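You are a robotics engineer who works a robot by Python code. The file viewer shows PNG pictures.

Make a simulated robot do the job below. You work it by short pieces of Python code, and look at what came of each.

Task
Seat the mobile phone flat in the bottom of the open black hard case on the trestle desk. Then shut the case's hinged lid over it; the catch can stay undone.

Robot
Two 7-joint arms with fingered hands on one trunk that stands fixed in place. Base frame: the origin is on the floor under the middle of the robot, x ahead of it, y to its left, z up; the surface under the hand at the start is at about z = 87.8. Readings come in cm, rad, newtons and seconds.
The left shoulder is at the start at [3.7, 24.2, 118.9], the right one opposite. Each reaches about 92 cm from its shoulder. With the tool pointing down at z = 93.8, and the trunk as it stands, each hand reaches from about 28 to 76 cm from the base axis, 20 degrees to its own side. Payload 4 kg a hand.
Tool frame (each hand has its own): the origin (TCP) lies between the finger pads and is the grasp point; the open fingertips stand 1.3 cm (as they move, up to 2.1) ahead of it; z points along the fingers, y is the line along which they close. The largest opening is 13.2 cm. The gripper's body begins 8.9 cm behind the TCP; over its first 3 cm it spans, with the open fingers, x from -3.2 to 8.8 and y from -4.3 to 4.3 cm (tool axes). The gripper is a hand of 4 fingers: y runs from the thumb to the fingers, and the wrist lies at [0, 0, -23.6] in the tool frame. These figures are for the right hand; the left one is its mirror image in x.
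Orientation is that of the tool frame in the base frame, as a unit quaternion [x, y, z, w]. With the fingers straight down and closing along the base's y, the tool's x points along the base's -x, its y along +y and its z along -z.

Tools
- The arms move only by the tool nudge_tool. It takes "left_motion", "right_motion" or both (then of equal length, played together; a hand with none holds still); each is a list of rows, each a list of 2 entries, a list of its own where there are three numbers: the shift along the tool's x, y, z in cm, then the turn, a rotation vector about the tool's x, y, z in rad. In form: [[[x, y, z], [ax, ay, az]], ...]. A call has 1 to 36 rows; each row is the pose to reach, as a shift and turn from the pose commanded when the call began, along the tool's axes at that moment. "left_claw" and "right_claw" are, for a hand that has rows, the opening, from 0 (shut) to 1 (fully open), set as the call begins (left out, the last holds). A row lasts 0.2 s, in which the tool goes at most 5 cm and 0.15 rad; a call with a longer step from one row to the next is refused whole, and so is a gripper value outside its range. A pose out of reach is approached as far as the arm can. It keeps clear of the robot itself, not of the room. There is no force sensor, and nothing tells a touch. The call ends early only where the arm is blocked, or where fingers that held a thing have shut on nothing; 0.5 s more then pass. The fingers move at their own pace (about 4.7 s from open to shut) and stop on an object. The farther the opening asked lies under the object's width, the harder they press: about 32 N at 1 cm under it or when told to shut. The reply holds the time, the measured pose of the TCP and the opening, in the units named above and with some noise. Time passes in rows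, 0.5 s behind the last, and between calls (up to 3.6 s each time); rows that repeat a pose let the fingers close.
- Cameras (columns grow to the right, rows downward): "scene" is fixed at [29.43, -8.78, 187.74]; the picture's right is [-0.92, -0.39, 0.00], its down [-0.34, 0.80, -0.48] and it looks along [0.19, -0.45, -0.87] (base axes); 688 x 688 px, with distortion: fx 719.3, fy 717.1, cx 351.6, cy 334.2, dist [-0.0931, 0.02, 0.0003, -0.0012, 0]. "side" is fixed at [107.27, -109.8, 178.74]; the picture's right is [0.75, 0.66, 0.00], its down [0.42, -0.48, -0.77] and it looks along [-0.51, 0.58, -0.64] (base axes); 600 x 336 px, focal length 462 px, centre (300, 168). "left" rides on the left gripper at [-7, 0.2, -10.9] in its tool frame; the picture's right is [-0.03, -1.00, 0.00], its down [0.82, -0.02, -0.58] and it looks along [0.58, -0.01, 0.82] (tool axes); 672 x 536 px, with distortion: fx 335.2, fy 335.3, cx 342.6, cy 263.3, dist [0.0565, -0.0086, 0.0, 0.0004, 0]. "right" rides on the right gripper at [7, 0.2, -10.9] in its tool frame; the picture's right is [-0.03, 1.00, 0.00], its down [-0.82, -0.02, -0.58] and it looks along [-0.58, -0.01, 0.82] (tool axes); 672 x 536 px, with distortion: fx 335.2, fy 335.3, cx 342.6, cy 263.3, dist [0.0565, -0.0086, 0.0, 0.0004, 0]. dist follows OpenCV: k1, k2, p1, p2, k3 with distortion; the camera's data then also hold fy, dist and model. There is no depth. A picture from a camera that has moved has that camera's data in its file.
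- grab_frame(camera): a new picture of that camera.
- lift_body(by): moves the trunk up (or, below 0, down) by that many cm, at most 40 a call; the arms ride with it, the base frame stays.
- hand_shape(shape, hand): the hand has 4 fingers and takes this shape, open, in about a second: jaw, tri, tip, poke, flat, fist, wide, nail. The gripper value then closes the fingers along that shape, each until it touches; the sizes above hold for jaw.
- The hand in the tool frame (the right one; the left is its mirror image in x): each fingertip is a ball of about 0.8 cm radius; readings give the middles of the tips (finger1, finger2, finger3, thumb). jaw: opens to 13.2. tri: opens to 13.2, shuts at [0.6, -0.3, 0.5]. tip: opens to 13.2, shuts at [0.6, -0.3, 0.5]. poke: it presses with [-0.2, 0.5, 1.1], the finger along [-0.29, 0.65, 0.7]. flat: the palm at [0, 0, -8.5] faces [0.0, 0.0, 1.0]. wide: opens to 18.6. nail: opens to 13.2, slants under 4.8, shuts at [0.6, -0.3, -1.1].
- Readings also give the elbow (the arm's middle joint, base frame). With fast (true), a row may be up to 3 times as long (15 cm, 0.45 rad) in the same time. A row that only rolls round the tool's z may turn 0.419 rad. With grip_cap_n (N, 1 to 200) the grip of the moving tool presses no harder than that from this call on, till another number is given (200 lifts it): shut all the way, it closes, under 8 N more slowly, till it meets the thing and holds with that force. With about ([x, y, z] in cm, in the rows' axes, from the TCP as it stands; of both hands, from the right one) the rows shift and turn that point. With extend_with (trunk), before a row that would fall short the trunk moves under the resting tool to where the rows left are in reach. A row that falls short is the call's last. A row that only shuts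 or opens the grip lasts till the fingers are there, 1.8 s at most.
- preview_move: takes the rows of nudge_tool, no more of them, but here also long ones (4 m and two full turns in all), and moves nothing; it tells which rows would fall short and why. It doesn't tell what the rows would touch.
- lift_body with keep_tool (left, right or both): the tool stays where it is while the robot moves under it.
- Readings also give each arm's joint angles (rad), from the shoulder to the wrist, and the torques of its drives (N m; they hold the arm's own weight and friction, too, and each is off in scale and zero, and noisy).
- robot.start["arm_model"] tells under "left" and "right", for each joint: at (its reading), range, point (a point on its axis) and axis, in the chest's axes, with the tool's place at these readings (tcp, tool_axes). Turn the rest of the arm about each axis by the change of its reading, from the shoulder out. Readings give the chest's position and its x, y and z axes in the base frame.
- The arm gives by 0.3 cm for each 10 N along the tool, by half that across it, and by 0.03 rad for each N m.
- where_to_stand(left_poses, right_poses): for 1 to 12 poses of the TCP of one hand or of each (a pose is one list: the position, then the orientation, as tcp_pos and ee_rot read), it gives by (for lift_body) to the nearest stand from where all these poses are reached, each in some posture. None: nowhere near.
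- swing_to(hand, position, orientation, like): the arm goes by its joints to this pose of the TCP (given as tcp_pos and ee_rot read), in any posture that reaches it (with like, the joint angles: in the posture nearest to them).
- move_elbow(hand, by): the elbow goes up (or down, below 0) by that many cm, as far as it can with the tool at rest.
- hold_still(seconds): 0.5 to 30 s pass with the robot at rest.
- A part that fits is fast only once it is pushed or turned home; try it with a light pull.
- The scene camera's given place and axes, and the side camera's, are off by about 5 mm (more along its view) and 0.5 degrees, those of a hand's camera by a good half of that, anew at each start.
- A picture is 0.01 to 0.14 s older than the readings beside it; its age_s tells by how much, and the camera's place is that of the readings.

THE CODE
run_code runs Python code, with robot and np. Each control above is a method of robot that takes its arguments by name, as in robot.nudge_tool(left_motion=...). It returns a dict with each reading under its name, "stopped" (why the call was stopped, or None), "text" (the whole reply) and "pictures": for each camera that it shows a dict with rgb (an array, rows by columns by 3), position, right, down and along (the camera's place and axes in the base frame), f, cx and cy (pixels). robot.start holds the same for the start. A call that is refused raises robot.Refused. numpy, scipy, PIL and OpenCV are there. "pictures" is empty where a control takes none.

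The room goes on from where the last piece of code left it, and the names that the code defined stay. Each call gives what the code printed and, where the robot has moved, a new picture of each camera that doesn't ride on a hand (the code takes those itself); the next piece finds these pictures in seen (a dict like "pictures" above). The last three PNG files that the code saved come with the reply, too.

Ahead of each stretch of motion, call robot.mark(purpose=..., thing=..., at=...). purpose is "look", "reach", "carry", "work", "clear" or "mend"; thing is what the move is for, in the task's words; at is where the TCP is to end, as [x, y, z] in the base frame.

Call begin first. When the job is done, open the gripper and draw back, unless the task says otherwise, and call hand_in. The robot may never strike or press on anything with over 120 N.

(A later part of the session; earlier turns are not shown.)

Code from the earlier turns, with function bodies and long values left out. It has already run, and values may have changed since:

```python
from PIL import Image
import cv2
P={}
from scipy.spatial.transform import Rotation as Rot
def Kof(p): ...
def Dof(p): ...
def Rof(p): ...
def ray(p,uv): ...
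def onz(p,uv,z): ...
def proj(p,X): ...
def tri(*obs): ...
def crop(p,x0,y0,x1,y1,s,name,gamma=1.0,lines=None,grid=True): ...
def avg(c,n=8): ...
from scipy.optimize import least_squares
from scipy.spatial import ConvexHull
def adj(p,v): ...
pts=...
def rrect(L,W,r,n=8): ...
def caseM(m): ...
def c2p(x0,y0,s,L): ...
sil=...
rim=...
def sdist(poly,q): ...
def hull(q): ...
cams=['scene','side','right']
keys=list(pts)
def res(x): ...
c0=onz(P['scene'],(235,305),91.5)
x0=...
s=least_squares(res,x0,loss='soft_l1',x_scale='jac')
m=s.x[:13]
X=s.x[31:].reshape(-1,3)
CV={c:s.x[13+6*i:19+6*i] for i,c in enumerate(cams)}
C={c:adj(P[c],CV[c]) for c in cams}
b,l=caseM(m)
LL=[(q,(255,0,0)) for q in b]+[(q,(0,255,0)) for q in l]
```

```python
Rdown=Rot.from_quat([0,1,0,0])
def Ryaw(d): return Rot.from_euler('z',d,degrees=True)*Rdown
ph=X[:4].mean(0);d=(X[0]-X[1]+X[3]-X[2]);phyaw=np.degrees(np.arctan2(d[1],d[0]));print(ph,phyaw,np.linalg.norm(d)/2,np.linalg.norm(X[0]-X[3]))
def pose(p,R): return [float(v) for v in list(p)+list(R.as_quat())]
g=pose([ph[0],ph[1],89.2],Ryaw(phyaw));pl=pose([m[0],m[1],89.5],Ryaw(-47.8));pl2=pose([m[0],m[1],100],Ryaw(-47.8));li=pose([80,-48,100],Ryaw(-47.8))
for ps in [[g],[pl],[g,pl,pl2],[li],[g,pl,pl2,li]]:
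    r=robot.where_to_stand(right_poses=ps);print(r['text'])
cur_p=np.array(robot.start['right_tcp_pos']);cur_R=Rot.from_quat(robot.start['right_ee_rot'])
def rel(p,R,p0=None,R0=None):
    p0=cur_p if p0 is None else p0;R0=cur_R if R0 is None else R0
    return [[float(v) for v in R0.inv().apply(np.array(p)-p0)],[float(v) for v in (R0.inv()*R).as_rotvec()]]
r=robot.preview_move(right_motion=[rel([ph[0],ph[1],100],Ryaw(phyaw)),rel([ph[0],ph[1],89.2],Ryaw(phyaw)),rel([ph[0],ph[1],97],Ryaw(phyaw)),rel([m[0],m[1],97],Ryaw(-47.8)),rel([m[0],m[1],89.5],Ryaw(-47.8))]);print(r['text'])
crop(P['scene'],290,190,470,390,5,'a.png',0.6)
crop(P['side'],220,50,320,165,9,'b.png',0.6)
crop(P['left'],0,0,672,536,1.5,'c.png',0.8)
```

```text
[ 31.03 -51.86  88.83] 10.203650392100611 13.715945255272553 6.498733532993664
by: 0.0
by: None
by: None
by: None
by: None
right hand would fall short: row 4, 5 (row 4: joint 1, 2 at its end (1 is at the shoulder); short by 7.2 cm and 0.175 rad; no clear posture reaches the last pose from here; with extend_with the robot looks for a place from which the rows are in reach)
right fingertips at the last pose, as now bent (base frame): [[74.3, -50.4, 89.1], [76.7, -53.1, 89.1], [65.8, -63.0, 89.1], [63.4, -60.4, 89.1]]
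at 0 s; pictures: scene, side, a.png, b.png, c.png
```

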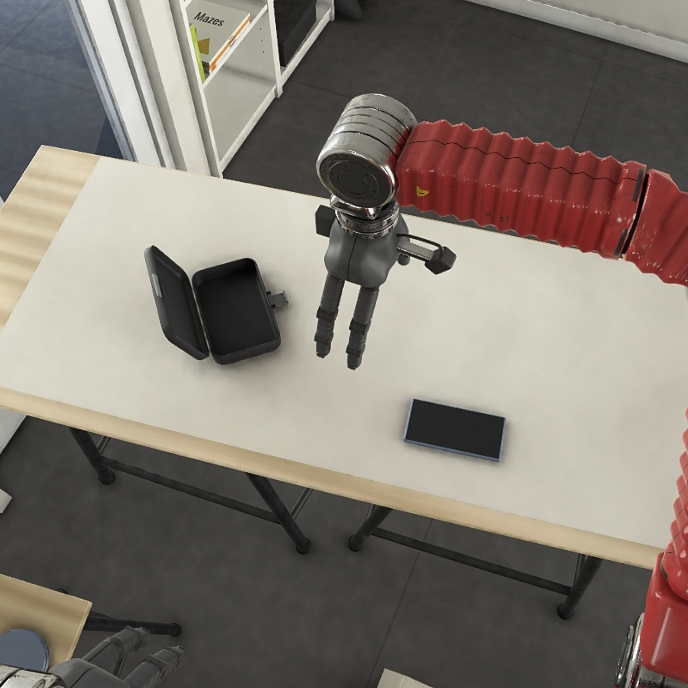

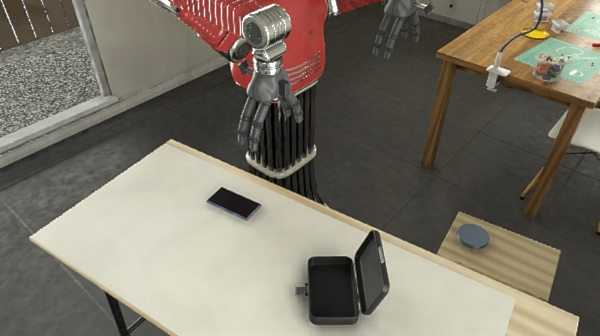

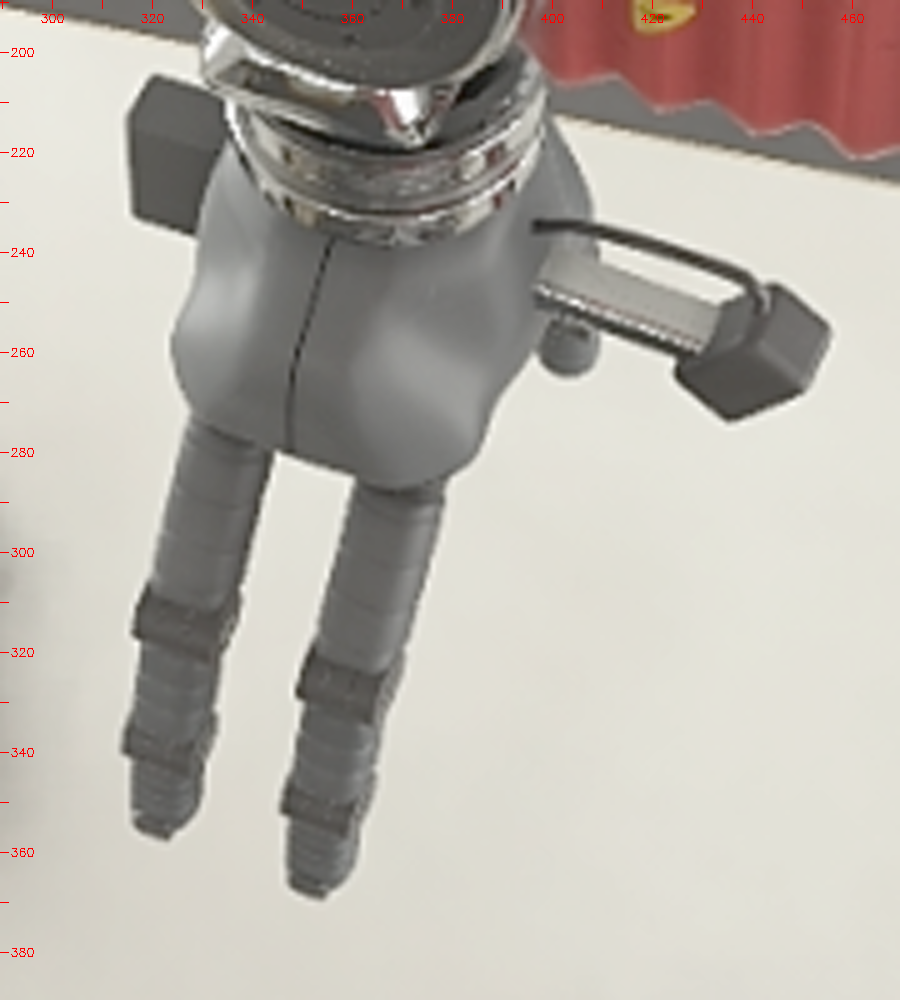

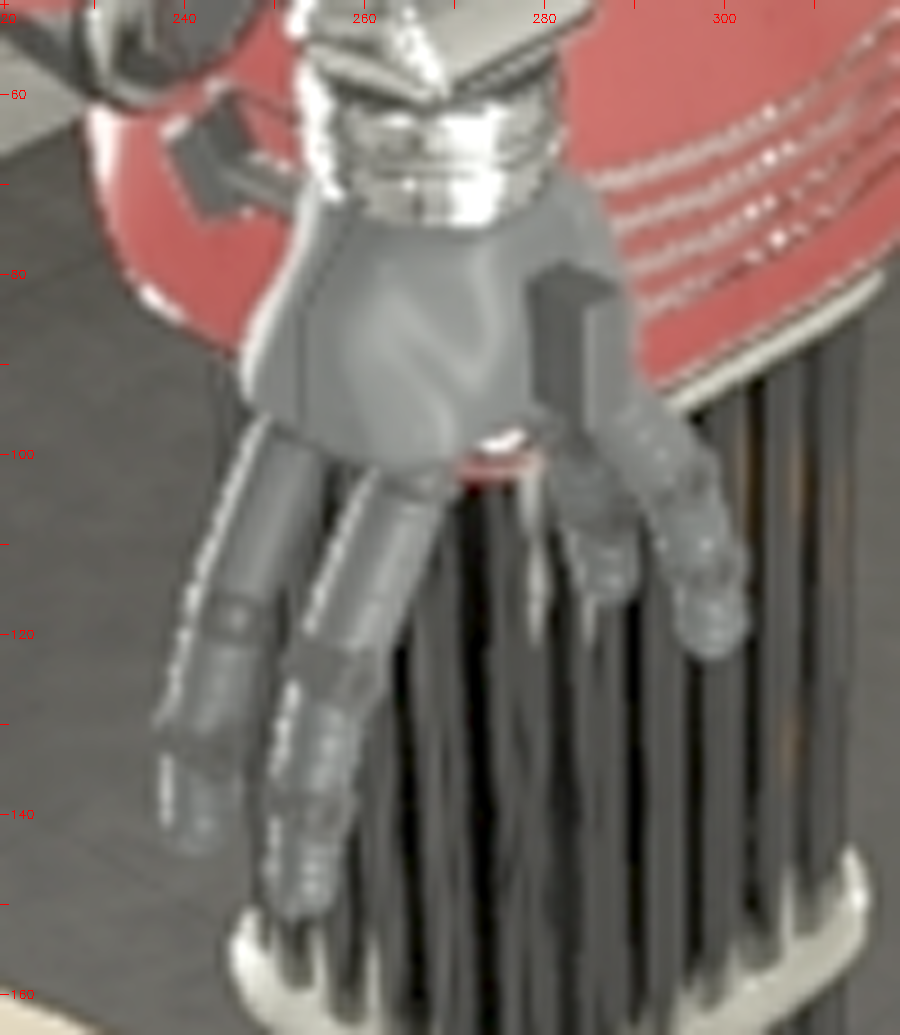

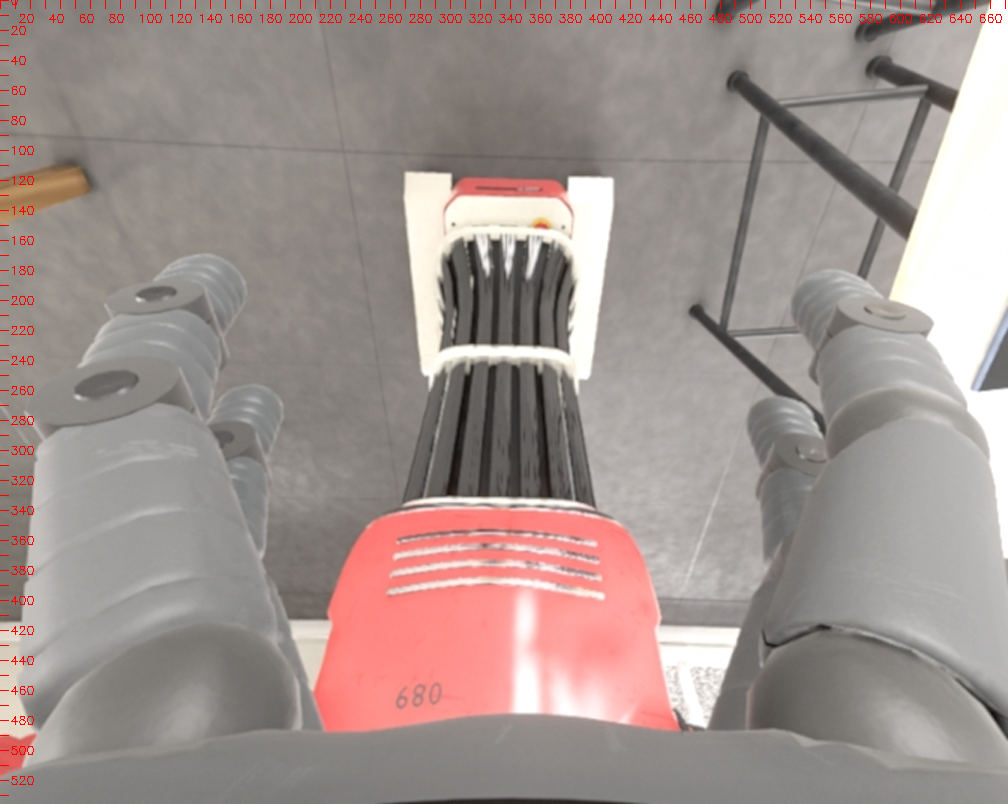

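```python
AM=robot.start['arm_model']['right']
qa=np.array(AM['at']);rng=np.array(AM['range']);PT=np.array(AM['point']);AX=np.array(AM['axis']);AX/=np.linalg.norm(AX,axis=1)[:,None]
chest_p=np.array(robot.start['chest position']);chest_R=np.array(robot.start['chest axes']).T
def fk(q,full=False):
    R=np.eye(3);t=np.zeros(3);ps=[]
    for i in range(7):
        ps.append(chest_p+chest_R@(R@PT[i]+t))
        Ri=Rot.from_rotvec(AX[i]*(q[i]-qa[i])).as_matrix()
        t=t+R@(PT[i]-Ri@PT[i]);R=R@Ri
    p=chest_p+chest_R@(R@np.array(AM['tcp'])+t);Rt=chest_R@R@np.array(AM['tool_axes']).T
    return (p,Rot.from_matrix(Rt),np.array(ps)) if full else (p,Rot.from_matrix(Rt))
print(fk(qa)[0],fk(qa)[1].as_quat())
for e in [.035,.1,.2,.3,.4,.5,.6,.7,.8,1]:
    q=qa.copy();q[3]=e;_,_,ps=fk(q,True);print(e,np.linalg.norm(ps[5]-ps[1]))
SH=ps[1];print(SH)
cyaw=np.degrees(m[2]);U=np.array([np.cos(m[2]),np.sin(m[2]),0]);V=np.array([-U[1],U[0],0]);Z=np.array([0,0,1.])
def Rt(yaw,tilt,roll=0): return Ryaw(yaw)*Rot.from_euler('x',roll,degrees=True)*Rot.from_euler('y',-tilt,degrees=True)
print(Rt(cyaw,20).apply([0,0,1]))
cc=np.array([m[0],m[1],89.5])
for tilt in [0,5,10,15,20,25,30]:
    o=[]
    for off in [-1.8,0,2,4,6,8,10]:
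        R=Rt(cyaw,tilt);p=cc-U*off;w=p-23.6*R.apply([0,0,1])
        o.append((off,round(float(np.linalg.norm(w-SH)),1),robot.where_to_stand(right_poses=[pose(p,R)])['text'][4:]))
    print(tilt,o)
```

```text
[ 45.3  -49.57 119.26] [ 0.  1.  0. -0.]
0.035 68.09700220441978
0.1 68.22303472460217
0.2 68.27642907962401
0.3 68.15943308565276
0.4 67.8723409739243
0.5 67.41587428767706
0.6 66.79118016436686
0.7 65.9998286160909
0.8 65.04380882461011
1 62.64778815720133
[  3.7  -24.19 118.92]
[ 0.23 -0.25 -0.94]
0 [(-1.8, 75.9, 'None'), (0, 74.3, 'None'), (2, 72.4, 'None'), (4, 70.6, 'None'), (6, 68.8, 'None'), (8, 66.9, '-20.0'), (10, 65.1, '-20.0')]
5 [(-1.8, 74.0, 'None'), (0, 72.4, 'None'), (2, 70.5, 'None'), (4, 68.7, 'None'), (6, 66.9, '-20.0'), (8, 65.1, '-20.0'), (10, 63.3, '-20.0')]
10 [(-1.8, 72.2, 'None'), (0, 70.5, 'None'), (2, 68.7, 'None'), (4, 66.9, '-20.0'), (6, 65.1, '-20.0'), (8, 63.3, '-20.0'), (10, 61.5, '-20.0')]
15 [(-1.8, 70.4, 'None'), (0, 68.7, 'None'), (2, 66.9, '-20.0'), (4, 65.1, '-20.0'), (6, 63.3, '-20.0'), (8, 61.5, '-20.0'), (10, 59.7, '-20.0')]
20 [(-1.8, 68.6, 'None'), (0, 67.0, '-20.0'), (2, 65.2, '-20.0'), (4, 63.4, '-20.0'), (6, 61.6, '-20.0'), (8, 59.9, '-20.0'), (10, 58.1, '-20.0')]
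25 [(-1.8, 67.0, '-20.0'), (0, 65.4, '-20.0'), (2, 63.6, '-20.0'), (4, 61.8, '-20.0'), (6, 60.0, '-20.0'), (8, 58.3, '-20.0'), (10, 56.5, '-10.0')]
30 [(-1.8, 65.5, '-20.0'), (0, 63.9, '-20.0'), (2, 62.1, '-20.0'), (4, 60.3, '-20.0'), (6, 58.6, '-20.0'), (8, 56.8, '-10.0'), (10, 55.1, '0.0')]
at 0 s; pictures: scene, side
```

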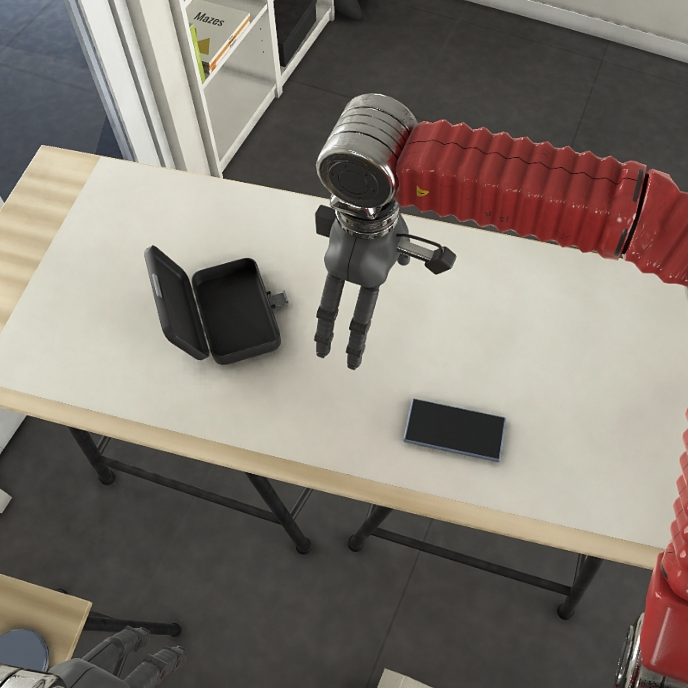

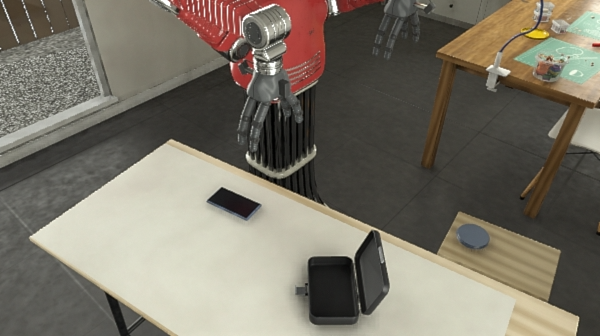

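```python
for tilt,off in [(0,2),(0,3),(0,4),(0,5),(0,6),(0,7),(0,8),(0,10),(0,14),(10,4),(15,2),(20,0),(20,2),(25,0),(30,-1.8),(30,0),(30,4),(30,8),(40,0)]:
    R=Rt(cyaw,tilt);p=cc-U*off;w=p-23.6*R.apply([0,0,1])
    r=robot.preview_move(right_motion=[rel([50,-52,100],Rt(-20,tilt)),rel(p,R)])
    print(tilt,off,round(float(np.linalg.norm(w-SH)),1),r['text'].split('\n')[0])
print()
for x in [55,60,62,64,66,68,70,72,74,76,78,80,82,85,90]:
    print(x,[robot.where_to_stand(right_poses=[pose([x,-24.2,z],Ryaw(0))])['text'][4:] for z in [50,60,70,80,89.5,100,110,120]])
```

```text
0 2 72.4 right hand would fall short: row 2 (row 2: joint 1, 2 at its end (1 is at the shoulder); short by 7.4 cm and 0.175 rad; no clear posture reaches the last pose from here; it does with the tool turned by [-0.017, -0.524, 0.0] rad about the base axes; with extend_with the robot looks for a place from which the rows are in reach)
0 3 71.5 right hand would fall short: row 2 (row 2: joint 1, 2 at its end (1 is at the shoulder); short by 6.5 cm and 0.157 rad; the last pose is in reach with the trunk moved by -25.0 cm; with extend_with the robot looks for a place from which the rows are in reach)
0 4 70.6 right hand would fall short: row 2 (row 2: joint 1, 2 at its end (1 is at the shoulder); short by 5.8 cm and 0.14 rad; the last pose is in reach with the trunk moved by -15.0 cm; with extend_with the robot looks for a place from which the rows are in reach)
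0 5 69.7 right hand would fall short: row 2 (row 2: joint 1, 2 at its end (1 is at the shoulder); short by 4.9 cm and 0.122 rad; the last pose is in reach with the trunk moved by -10.0 cm; with extend_with the robot looks for a place from which the rows are in reach)
0 6 68.8 right hand would fall short: row 2 (row 2: joint 1, 2 at its end (1 is at the shoulder); short by 4.1 cm and 0.105 rad; the last pose is in reach with the trunk moved by -5.0 cm; with extend_with the robot looks for a place from which the rows are in reach)
0 7 67.8 right hand would fall short: row 2 (row 2: joint 1, 2 at its end (1 is at the shoulder); short by 3.3 cm and 0.087 rad; another posture of the arm reaches the last pose; with extend_with the robot looks for a place from which the rows are in reach)
0 8 66.9 right hand would fall short: row 2 (row 2: joint 1, 2 at its end (1 is at the shoulder); short by 2.5 cm and 0.07 rad; another posture of the arm reaches the last pose; with extend_with the robot looks for a place from which the rows are in reach)
0 10 65.1 right hand would fall short: row 2 (row 2: joint 1, 2 at its end (1 is at the shoulder); short by 0.9 cm and 0.017 rad; another posture of the arm reaches the last pose; with extend_with the robot looks for a place from which the rows are in reach)
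0 14 61.5 every row is in reach
10 4 66.9 right hand would fall short: row 2 (row 2: joint 1, 2 at its end (1 is at the shoulder); short by 2.3 cm and 0.052 rad; another posture of the arm reaches the last pose; with extend_with the robot looks for a place from which the rows are in reach)
15 2 66.9 right hand would fall short: row 2 (row 2: joint 1, 2 at its end (1 is at the shoulder); short by 2.4 cm and 0.052 rad; another posture of the arm reaches the last pose; with extend_with the robot looks for a place from which the rows are in reach)
20 0 67.0 right hand would fall short: row 2 (row 2: joint 1, 2 at its end (1 is at the shoulder); short by 2.6 cm and 0.052 rad; another posture of the arm reaches the last pose; with extend_with the robot looks for a place from which the rows are in reach)
20 2 65.2 right hand would fall short: row 2 (row 2: joint 1, 2 at its end (1 is at the shoulder); short by 1.2 cm and 0.017 rad; another posture of the arm reaches the last pose; with extend_with the robot looks for a place from which the rows are in reach)
25 0 65.4 right hand would fall short: row 2 (row 2: joint 1, 2 at its end (1 is at the shoulder); short by 1.6 cm and 0.035 rad; another posture of the arm reaches the last pose; with extend_with the robot looks for a place from which the rows are in reach)
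30 -1.8 65.5 right hand would fall short: row 2 (row 2: joint 1, 2 at its end (1 is at the shoulder); short by 2.0 cm and 0.035 rad; another posture of the arm reaches the last pose; with extend_with the robot looks for a place from which the rows are in reach)
30 0 63.9 right hand would fall short: row 2 (row 2: joint 1, 2 at its end (1 is at the shoulder); short by 0.9 cm and 0.017 rad; another posture of the arm reaches the last pose; with extend_with the robot looks for a place from which the rows are in reach)
30 4 60.3 every row is in reach
30 8 56.8 right hand would fall short: row 2 (row 2: joint 1, 7 at its end (1 is at the shoulder); short by 2.3 cm and 0.07 rad; another posture of the arm reaches the last pose; with extend_with the robot looks for a place from which the rows are in reach)
40 0 61.3 every row is in reach

55 ['-20.0', '-20.0', '-10.0', '0.0', '0.0', '0.0', '0.0', '10.0']
60 ['-30.0', '-20.0', '-20.0', '-10.0', '-10.0', '0.0', '10.0', '20.0']
62 ['-30.0', '-30.0', '-20.0', '-20.0', '-20.0', '0.0', '0.0', '20.0']
64 ['-30.0', '-30.0', '-30.0', '-30.0', '-20.0', '0.0', '0.0', '20.0']
66 ['-40.0', '-30.0', '-30.0', '-30.0', '-20.0', '0.0', '0.0', '20.0']
68 ['-40.0', '-40.0', '-40.0', '-30.0', '-20.0', '0.0', 'None', 'None']
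70 ['-40.0', '-40.0', '-40.0', '-30.0', '-20.0', 'None', 'None', 'None']
72 ['-40.0', '-40.0', '-40.0', '-30.0', 'None', 'None', 'None', 'None']
74 ['-40.0', '-40.0', '-40.0', '-30.0', 'None', 'None', 'None', 'None']
76 ['-40.0', '-40.0', '-40.0', 'None', 'None', 'None', 'None', 'None']
78 ['-40.0', '-40.0', '-40.0', 'None', 'None', 'None', 'None', 'None']
80 ['-40.0', '-40.0', 'None', 'None', 'None', 'None', 'None', 'None']
82 ['None', 'None', 'None', 'None', 'None', 'None', 'None', 'None']
85 ['None', 'None', 'None', 'None', 'None', 'None', 'None', 'None']
90 ['None', 'None', 'None', 'None', 'None', 'None', 'None', 'None']
at 0 s; pictures: scene, side
```

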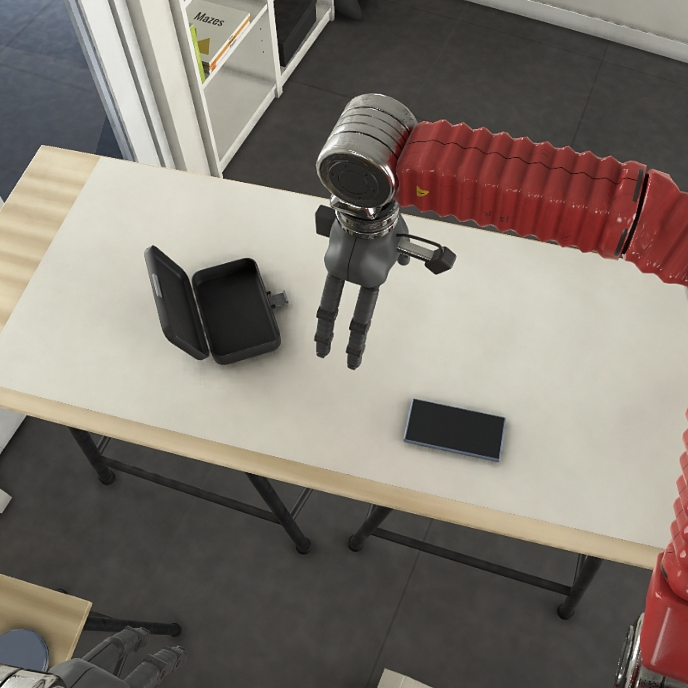

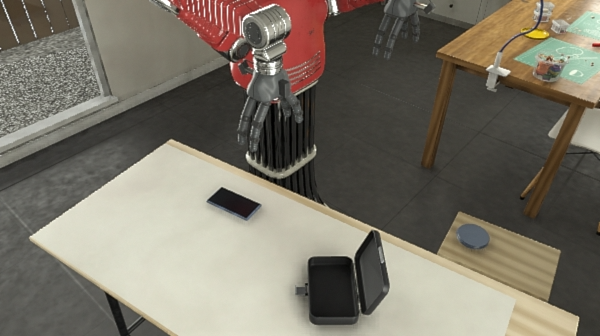

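```python
ZT=87.8
BALL=np.array([1.8,0,1.3])
def tcp_for(mid,R,ball=BALL): return np.array(mid)-R.apply(ball)
C0=np.array([m[0],m[1],ZT])
def path(t,tl=50):
    Rg=Rt(phyaw,t);Rp=Rt(cyaw,t);Rl=Rt(cyaw,tl);g=np.array([ph[0],ph[1],ZT+.8])
    return [(tcp_for(g+6*Z,Rg),Rg),(tcp_for(g,Rg),Rg),(tcp_for(g+7*Z,Rg),Rg),(tcp_for(C0+8*Z,Rp),Rp),(tcp_for(C0+1*Z,Rp),Rp),(tcp_for(C0+17*Z-2*U,Rl),Rl),
     (tcp_for(C0+17*Z-2*U+8.5*V,Rl),Rl),(tcp_for(C0+10.5*Z-2*U+8.5*V,Rl),Rl),(tcp_for(C0+12*Z-2*U,Rl),Rl),(tcp_for(C0+5.3*Z-2*U-6*V,Rl),Rl)]
for t in [30,35,40,45]:
    pp=path(t)
    r=robot.preview_move(right_motion=[rel(*a) for a in pp]);print(t,r['text'].split('\n')[0],robot.where_to_stand(right_poses=[pose(*a) for a in pp])['text'])
def ik(p,R,q0,w=.3):
    def f(q):
        a,b=fk(q);return np.r_[a-p,30*(b*R.inv()).as_rotvec(),w*(q-q0)]
    s=least_squares(f,np.clip(q0,rng[:,0]+.031,rng[:,1]-.031),bounds=(rng[:,0]+.03,rng[:,1]-.03));return s.x,np.linalg.norm(s.fun[:6])
from scipy.spatial.transform import Slerp
def follow(q,pp,n=8):
    a=fk(q)
    for b in pp:
        sl=Slerp([0,1],Rot.concatenate([a[1],b[1]]))
        for s_ in np.linspace(0,1,n+1)[1:]:
            q,e=ik(a[0]+(b[0]-a[0])*s_,sl(s_),q)
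        print(q,round(e,2),fk(q,True)[2][3]);a=b
follow(qa,path(35))
print()
q,e=ik(*path(35)[0],np.array([-.3,1.2,.3,2,-.8,1.2,1.2]));follow(q,path(35))
```

```text
30 every row is in reach by: -10.0
35 every row is in reach by: -10.0
40 every row is in reach by: -10.0
45 every row is in reach by: -10.0
[ 0.77  2.25 -1.25  2.3  -1.27  0.34  1.35] 0.0 [ -8.46 -53.49 134.84]
[ 0.6   2.15 -1.3   2.27 -1.63  0.15  1.64] 0.01 [ -4.18 -55.44 133.79]
[ 0.81  2.26 -1.24  2.3  -1.26  0.39  1.35] 0.0 [ -9.37 -53.3  134.46]
[ 1.29  0.8  -0.91  1.02 -2.48  1.41  2.5 ] 0.0 [ 29.25 -47.77 111.76]
[ 1.19  0.78 -0.93  0.98 -2.5   1.28  2.54] 0.0 [ 28.81 -47.23 108.99]
[ 1.29  0.91 -0.93  1.4  -2.65  1.51  2.66] 0.0 [ 26.59 -50.61 112.76]
[ 1.39  0.67 -0.98  1.13 -2.73  1.48  2.66] 0.0 [ 32.48 -44.27 113.56]
[ 1.29  0.68 -1.    1.13 -2.77  1.4   2.73] 0.0 [ 31.71 -44.38 110.67]
[ 1.21  0.92 -0.95  1.4  -2.68  1.44  2.73] 0.0 [ 25.83 -50.76 110.9 ]
[ 1.03  1.07 -0.95  1.5  -2.67  1.3   2.83] 0.0 [ 20.55 -53.99 109.52]

[-0.67  0.79  1.12  2.3  -1.78  1.48  1.42] 0.0 [-10.58 -51.31 101.  ]
[-0.68  0.71  0.98  2.27 -1.89  1.36  1.33] 0.0 [-12.14 -49.14  99.25]
[-0.66  0.81  1.14  2.3  -1.76  1.5   1.43] 0.0 [-10.25 -51.68 101.32]
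[-1.12  2.41  0.66  1.02 -1.56  0.89  2.76] 0.01 [ 30.27 -46.28 127.02]
[-1.12  2.54  0.31  1.07 -1.37  0.62  2.87] 1.19 [ 32.24 -43.56 127.27]
[-1.12  2.2   1.08  1.37 -2.17  1.2   2.97] 0.8 [ 25.57 -51.19 126.17]
[-1.12  2.5   0.91  1.08 -1.95  1.1   2.97] 1.21 [ 32.02 -43.42 128.31]
[-1.12  2.54  0.71  1.06 -1.8   0.93  2.97] 3.53 [ 32.59 -42.68 128.06]
[-1.12  2.23  0.95  1.33 -2.1   1.08  2.97] 2.72 [ 26.28 -50.62 126.09]
[-1.12  2.09  0.84  1.41 -2.14  0.96  2.97] 4.39 [ 22.46 -53.84 124.28]
at 0 s; pictures: scene, side
```

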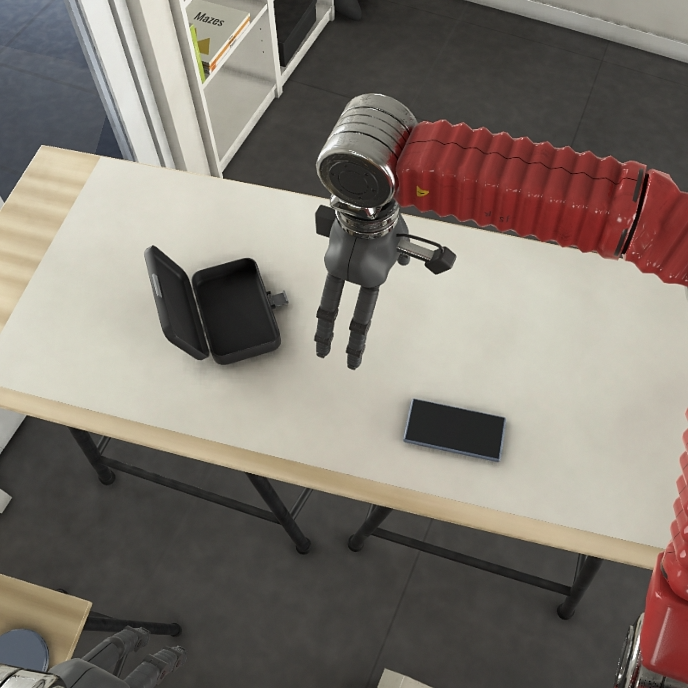

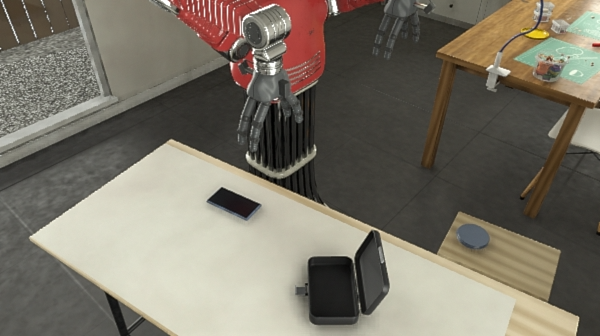

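```python
print(P['right']['position'],P['right']['along'],P['right']['right'])
cur_p=np.array([45.39,-49.66,119.1]);cur_R=Rdown
def rows_for(way,n=None,vmax=3.5,wmax=.11):
    ps=[cur_p]+[np.array(a[0],float) for a in way];Rs=[cur_R]+[a[1] for a in way]
    L=np.array([max(np.linalg.norm(ps[i+1]-ps[i])/vmax,(Rs[i].inv()*Rs[i+1]).magnitude()/wmax,1e-4) for i in range(len(way))]);S=np.r_[0,np.cumsum(L)]
    if n is None: n=int(np.ceil(S[-1]))+2
    w=np.minimum(1,np.minimum(np.arange(1,n+1),np.arange(n,0,-1))/3.);s=np.cumsum(w)/w.sum()*S[-1];s=np.minimum(s,S[-1])
    sl=Slerp(S,Rot.concatenate(Rs));ps=np.array(ps)
    return [(np.array([np.interp(t,S,ps[:,k]) for k in range(3)]),sl(t)) for t in s]
def show(r):
    print('stopped',r['stopped'],'t',r['t']);
    for k in ['tcp_pos','ee_rot','opening','fingertips','joint angles','joint torques','elbow']: print(k,r['right_'+k])
    R=Rot.from_quat(r['right_ee_rot']);print('err',np.array(r['right_tcp_pos'])-cur_p,np.degrees((R*cur_R.inv()).as_rotvec()),'chest',r['chest position'])
    print('tips',(np.array(r['right_tcp_pos'])+R.apply(r['right_fingertips'])).round(2).tolist())
def play(poses,opening=None,**kw):
    global cur_p,cur_R,last
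    a=dict(right_motion=[rel(*q) for q in poses],**kw)
    if opening is not None: a['right_claw']=float(opening/13.2)
    last=robot.nudge_tool(**a);cur_p,cur_R=np.array(poses[-1][0]),poses[-1][1];show(last)
    if last['stopped']: print(last['text'])
    return last
TILT=32
Rg=Rt(phyaw,TILT);pg=tcp_for([ph[0],ph[1],ZT+5],Rg)
ro=rows_for([(pg,Rg)],vmax=3)
print(len(ro),robot.preview_move(right_motion=[rel(*q) for q in ro])['text'])
robot.mark(purpose='reach',thing='mobile phone',at=[float(v) for v in tcp_for([ph[0],ph[1],ZT+.8],Rg)])
r1=play(ro,opening=9.0)
P1={c:avg(c) for c in cams}
crop(P1['right'],0,0,672,536,2,'c.png',0.7)
crop(P1['scene'],380,330,620,520,5,'a.png',0.7)
crop(P1['side'],160,90,300,230,7,'b.png',0.7)
```

```text
[ 38.39 -49.54 129.99] [ 0.58 -0.01 -0.82] [ 0.03  1.   -0.  ]
12 every row is in reach
right fingertips at the last pose, as now bent (base frame): [[29.2, -44.6, 93.6], [32.2, -44.1, 95.5], [34.8, -58.6, 95.5], [31.8, -59.2, 93.6]]
stopped None t 2.9
tcp_pos [31.98, -51.67, 94.97]
ee_rot [-0.086, 0.958, 0.025, 0.273]
opening 8.92
fingertips [[1.81, 5.29, 0.62], [-1.8, 5.3, 0.61], [-1.79, -5.31, 0.61], [1.75, -5.27, 0.63]]
joint angles [0.721, 2.211, -1.218, 2.286, -1.372, 0.37, 1.464]
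joint torques [0.51, 10.75, 5.17, -1.76, 0.19, -0.78, -0.31]
elbow [-7.01, -54.38, 134.32]
err [0.12 0.05 0.11] [0.02 0.19 0.07] chest [1.79, 0.06, 118.89]
tips [[29.84, -46.68, 93.49], [32.86, -46.13, 95.41], [34.74, -56.57, 95.39], [31.78, -57.06, 93.51]]
at 3 s; pictures: scene, side, c.png, a.png, b.png
```

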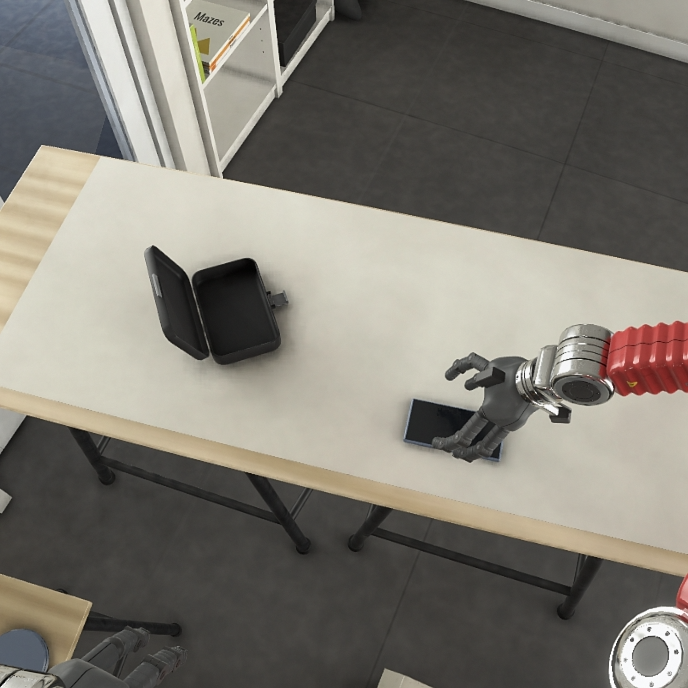

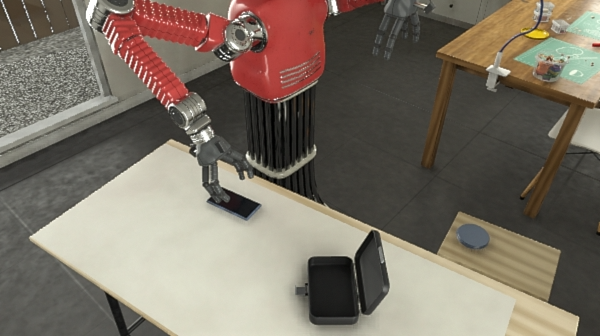

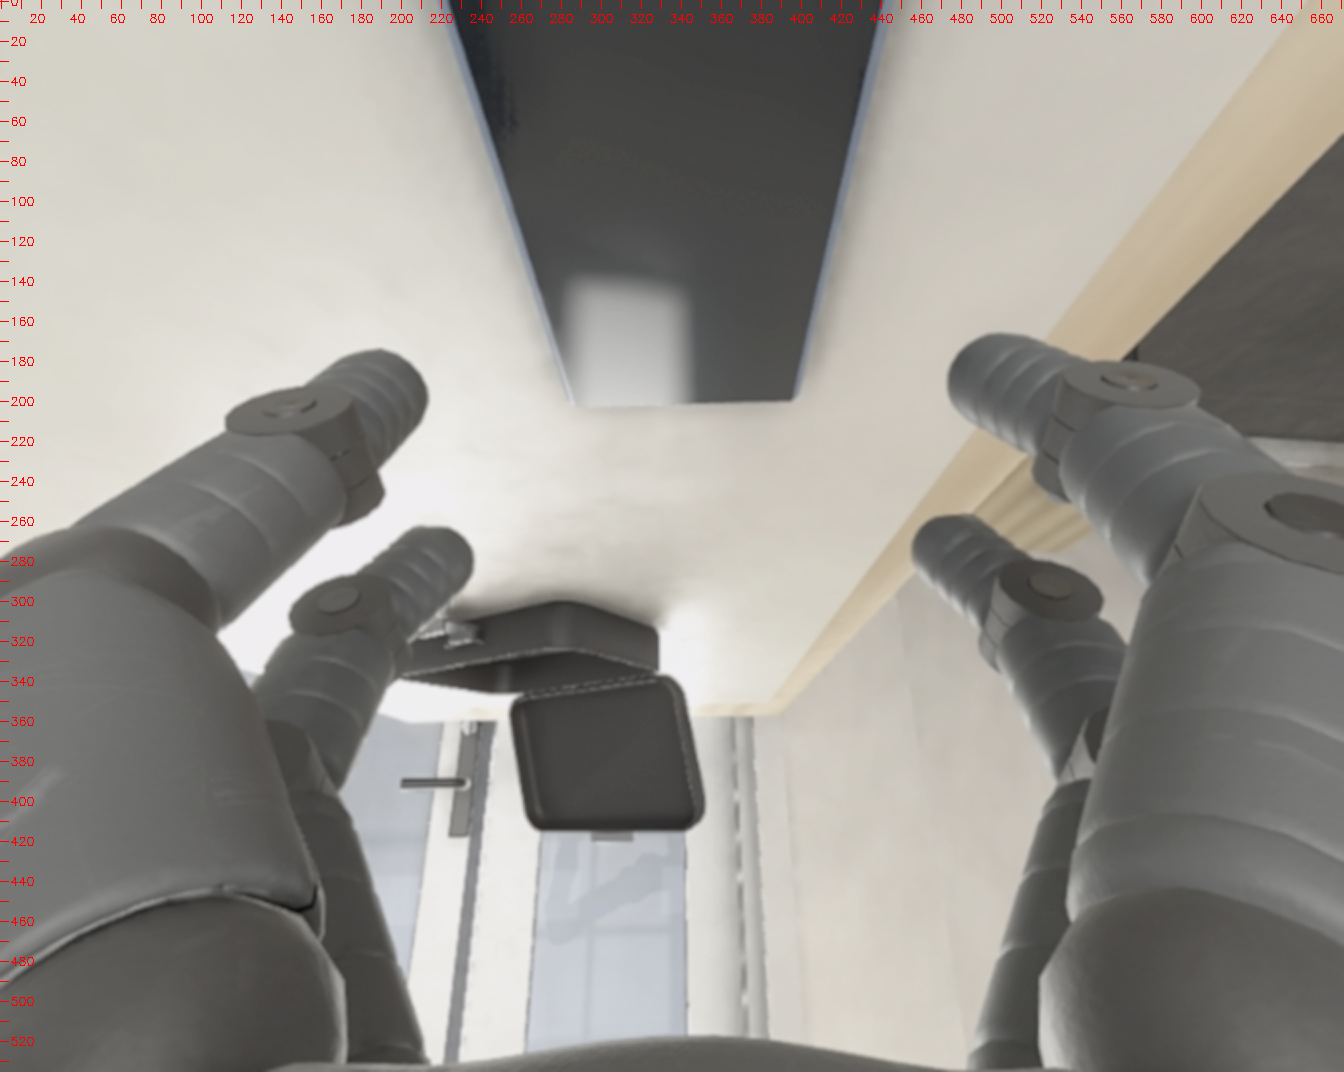

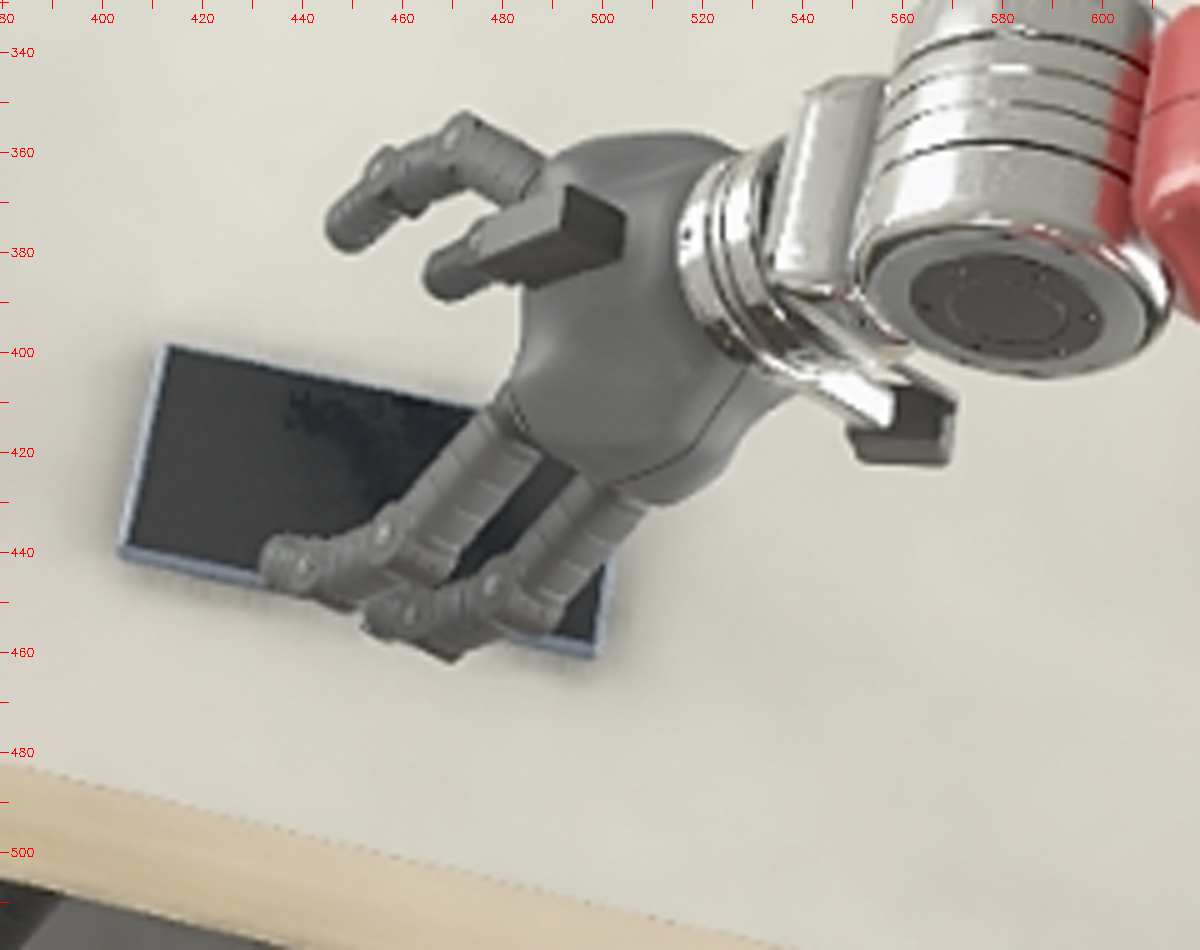

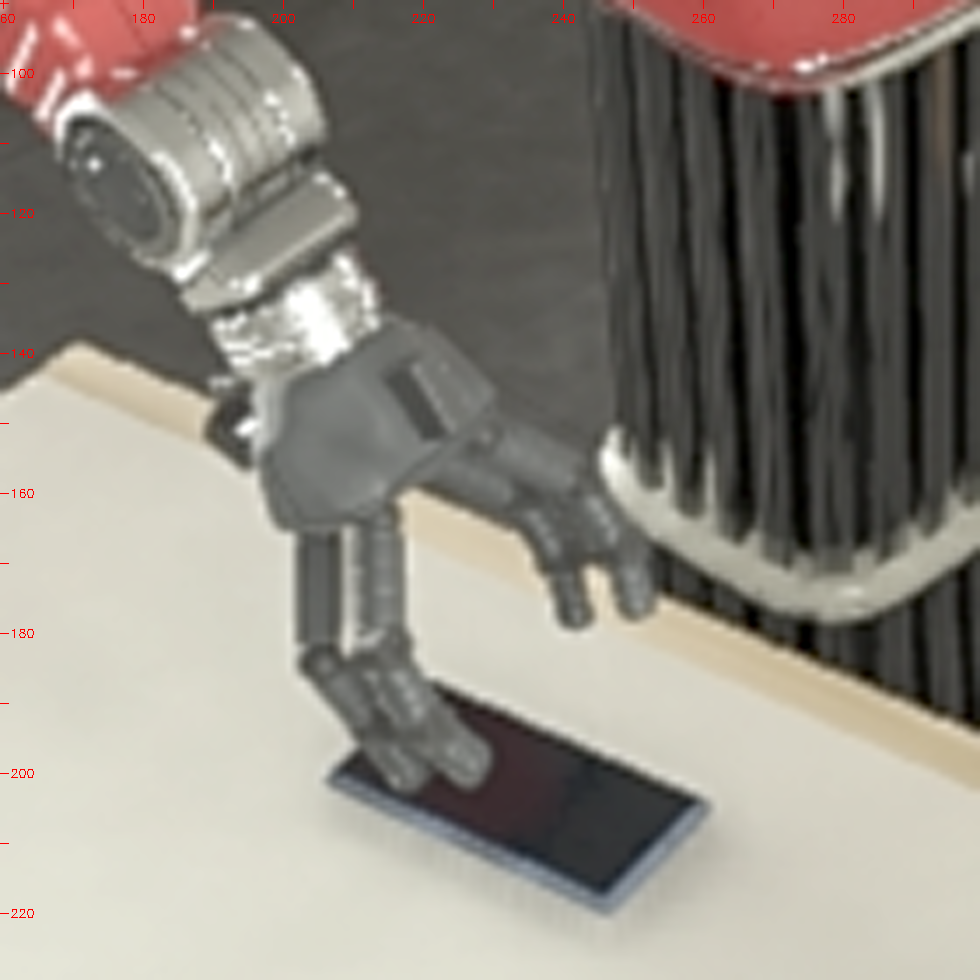

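```python
crop(P1['right'],100,160,260,330,6,'a.png',0.7)
crop(P1['right'],440,150,620,330,6,'b.png',0.7)
crop(P1['right'],190,285,370,430,6,'c.png',0.6)
# subpixel phone edges in the near view
g=P1['right']['frgb']
for y in [10,50,100,150,190]:
    xl=int(225+(286-225)*y/202);xr=int(441+(397-441)*y/200)
    print(y,xl-9,g[y,xl-9:xl+8,0].round().astype(int).tolist());print(y,xr-7,g[y,xr-7:xr+11,0].round().astype(int).tolist())
for x in [350,370,390]: print(x,193,g[193:210,x,0].round().astype(int).tolist(),g[193:210,x,2].round().astype(int).tolist())
```

```text
10 219 [139, 136, 125, 110, 99, 95, 91, 72, 41, 19, 17, 18, 18, 19, 19, 18, 18]
10 431 [31, 32, 32, 32, 32, 30, 29, 42, 68, 85, 91, 93, 96, 103, 114, 120, 120, 122]
50 231 [144, 142, 139, 130, 115, 102, 98, 89, 66, 35, 20, 19, 20, 19, 20, 21, 21]
50 423 [34, 34, 34, 32, 29, 27, 42, 68, 84, 88, 90, 98, 108, 118, 124, 128, 130, 133]
100 246 [159, 157, 154, 150, 144, 130, 116, 108, 101, 76, 50, 42, 43, 43, 44, 43, 44]
100 412 [41, 41, 41, 40, 39, 43, 61, 80, 89, 95, 106, 120, 128, 130, 131, 132, 135, 139]
150 261 [176, 172, 170, 168, 166, 160, 147, 131, 125, 116, 88, 64, 57, 55, 54, 54, 54]
150 401 [45, 46, 46, 45, 45, 53, 73, 90, 100, 113, 124, 130, 132, 134, 137, 141, 145, 150]
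190 273 [194, 191, 188, 187, 184, 181, 176, 164, 161, 171, 166, 151, 146, 148, 152, 155, 159]
190 392 [52, 52, 52, 52, 51, 58, 78, 97, 114, 136, 152, 159, 161, 163, 166, 168, 171, 173]
350 193 [59, 59, 60, 60, 61, 60, 60, 63, 98, 146, 167, 170, 171, 174, 177, 182, 185] [61, 61, 61, 62, 63, 62, 61, 61, 92, 136, 153, 155, 156, 158, 162, 166, 168]
370 193 [52, 53, 52, 53, 53, 52, 53, 72, 114, 149, 160, 162, 164, 166, 169, 171, 173] [51, 51, 51, 52, 52, 51, 50, 66, 104, 136, 146, 146, 148, 150, 152, 154, 156]
390 193 [52, 52, 53, 53, 54, 53, 60, 97, 142, 164, 168, 169, 170, 173, 175, 178, 179] [50, 50, 50, 51, 51, 50, 56, 89, 130, 150, 153, 153, 153, 156, 158, 160, 161]
at 3 s; pictures: a.png, b.png, c.png
```

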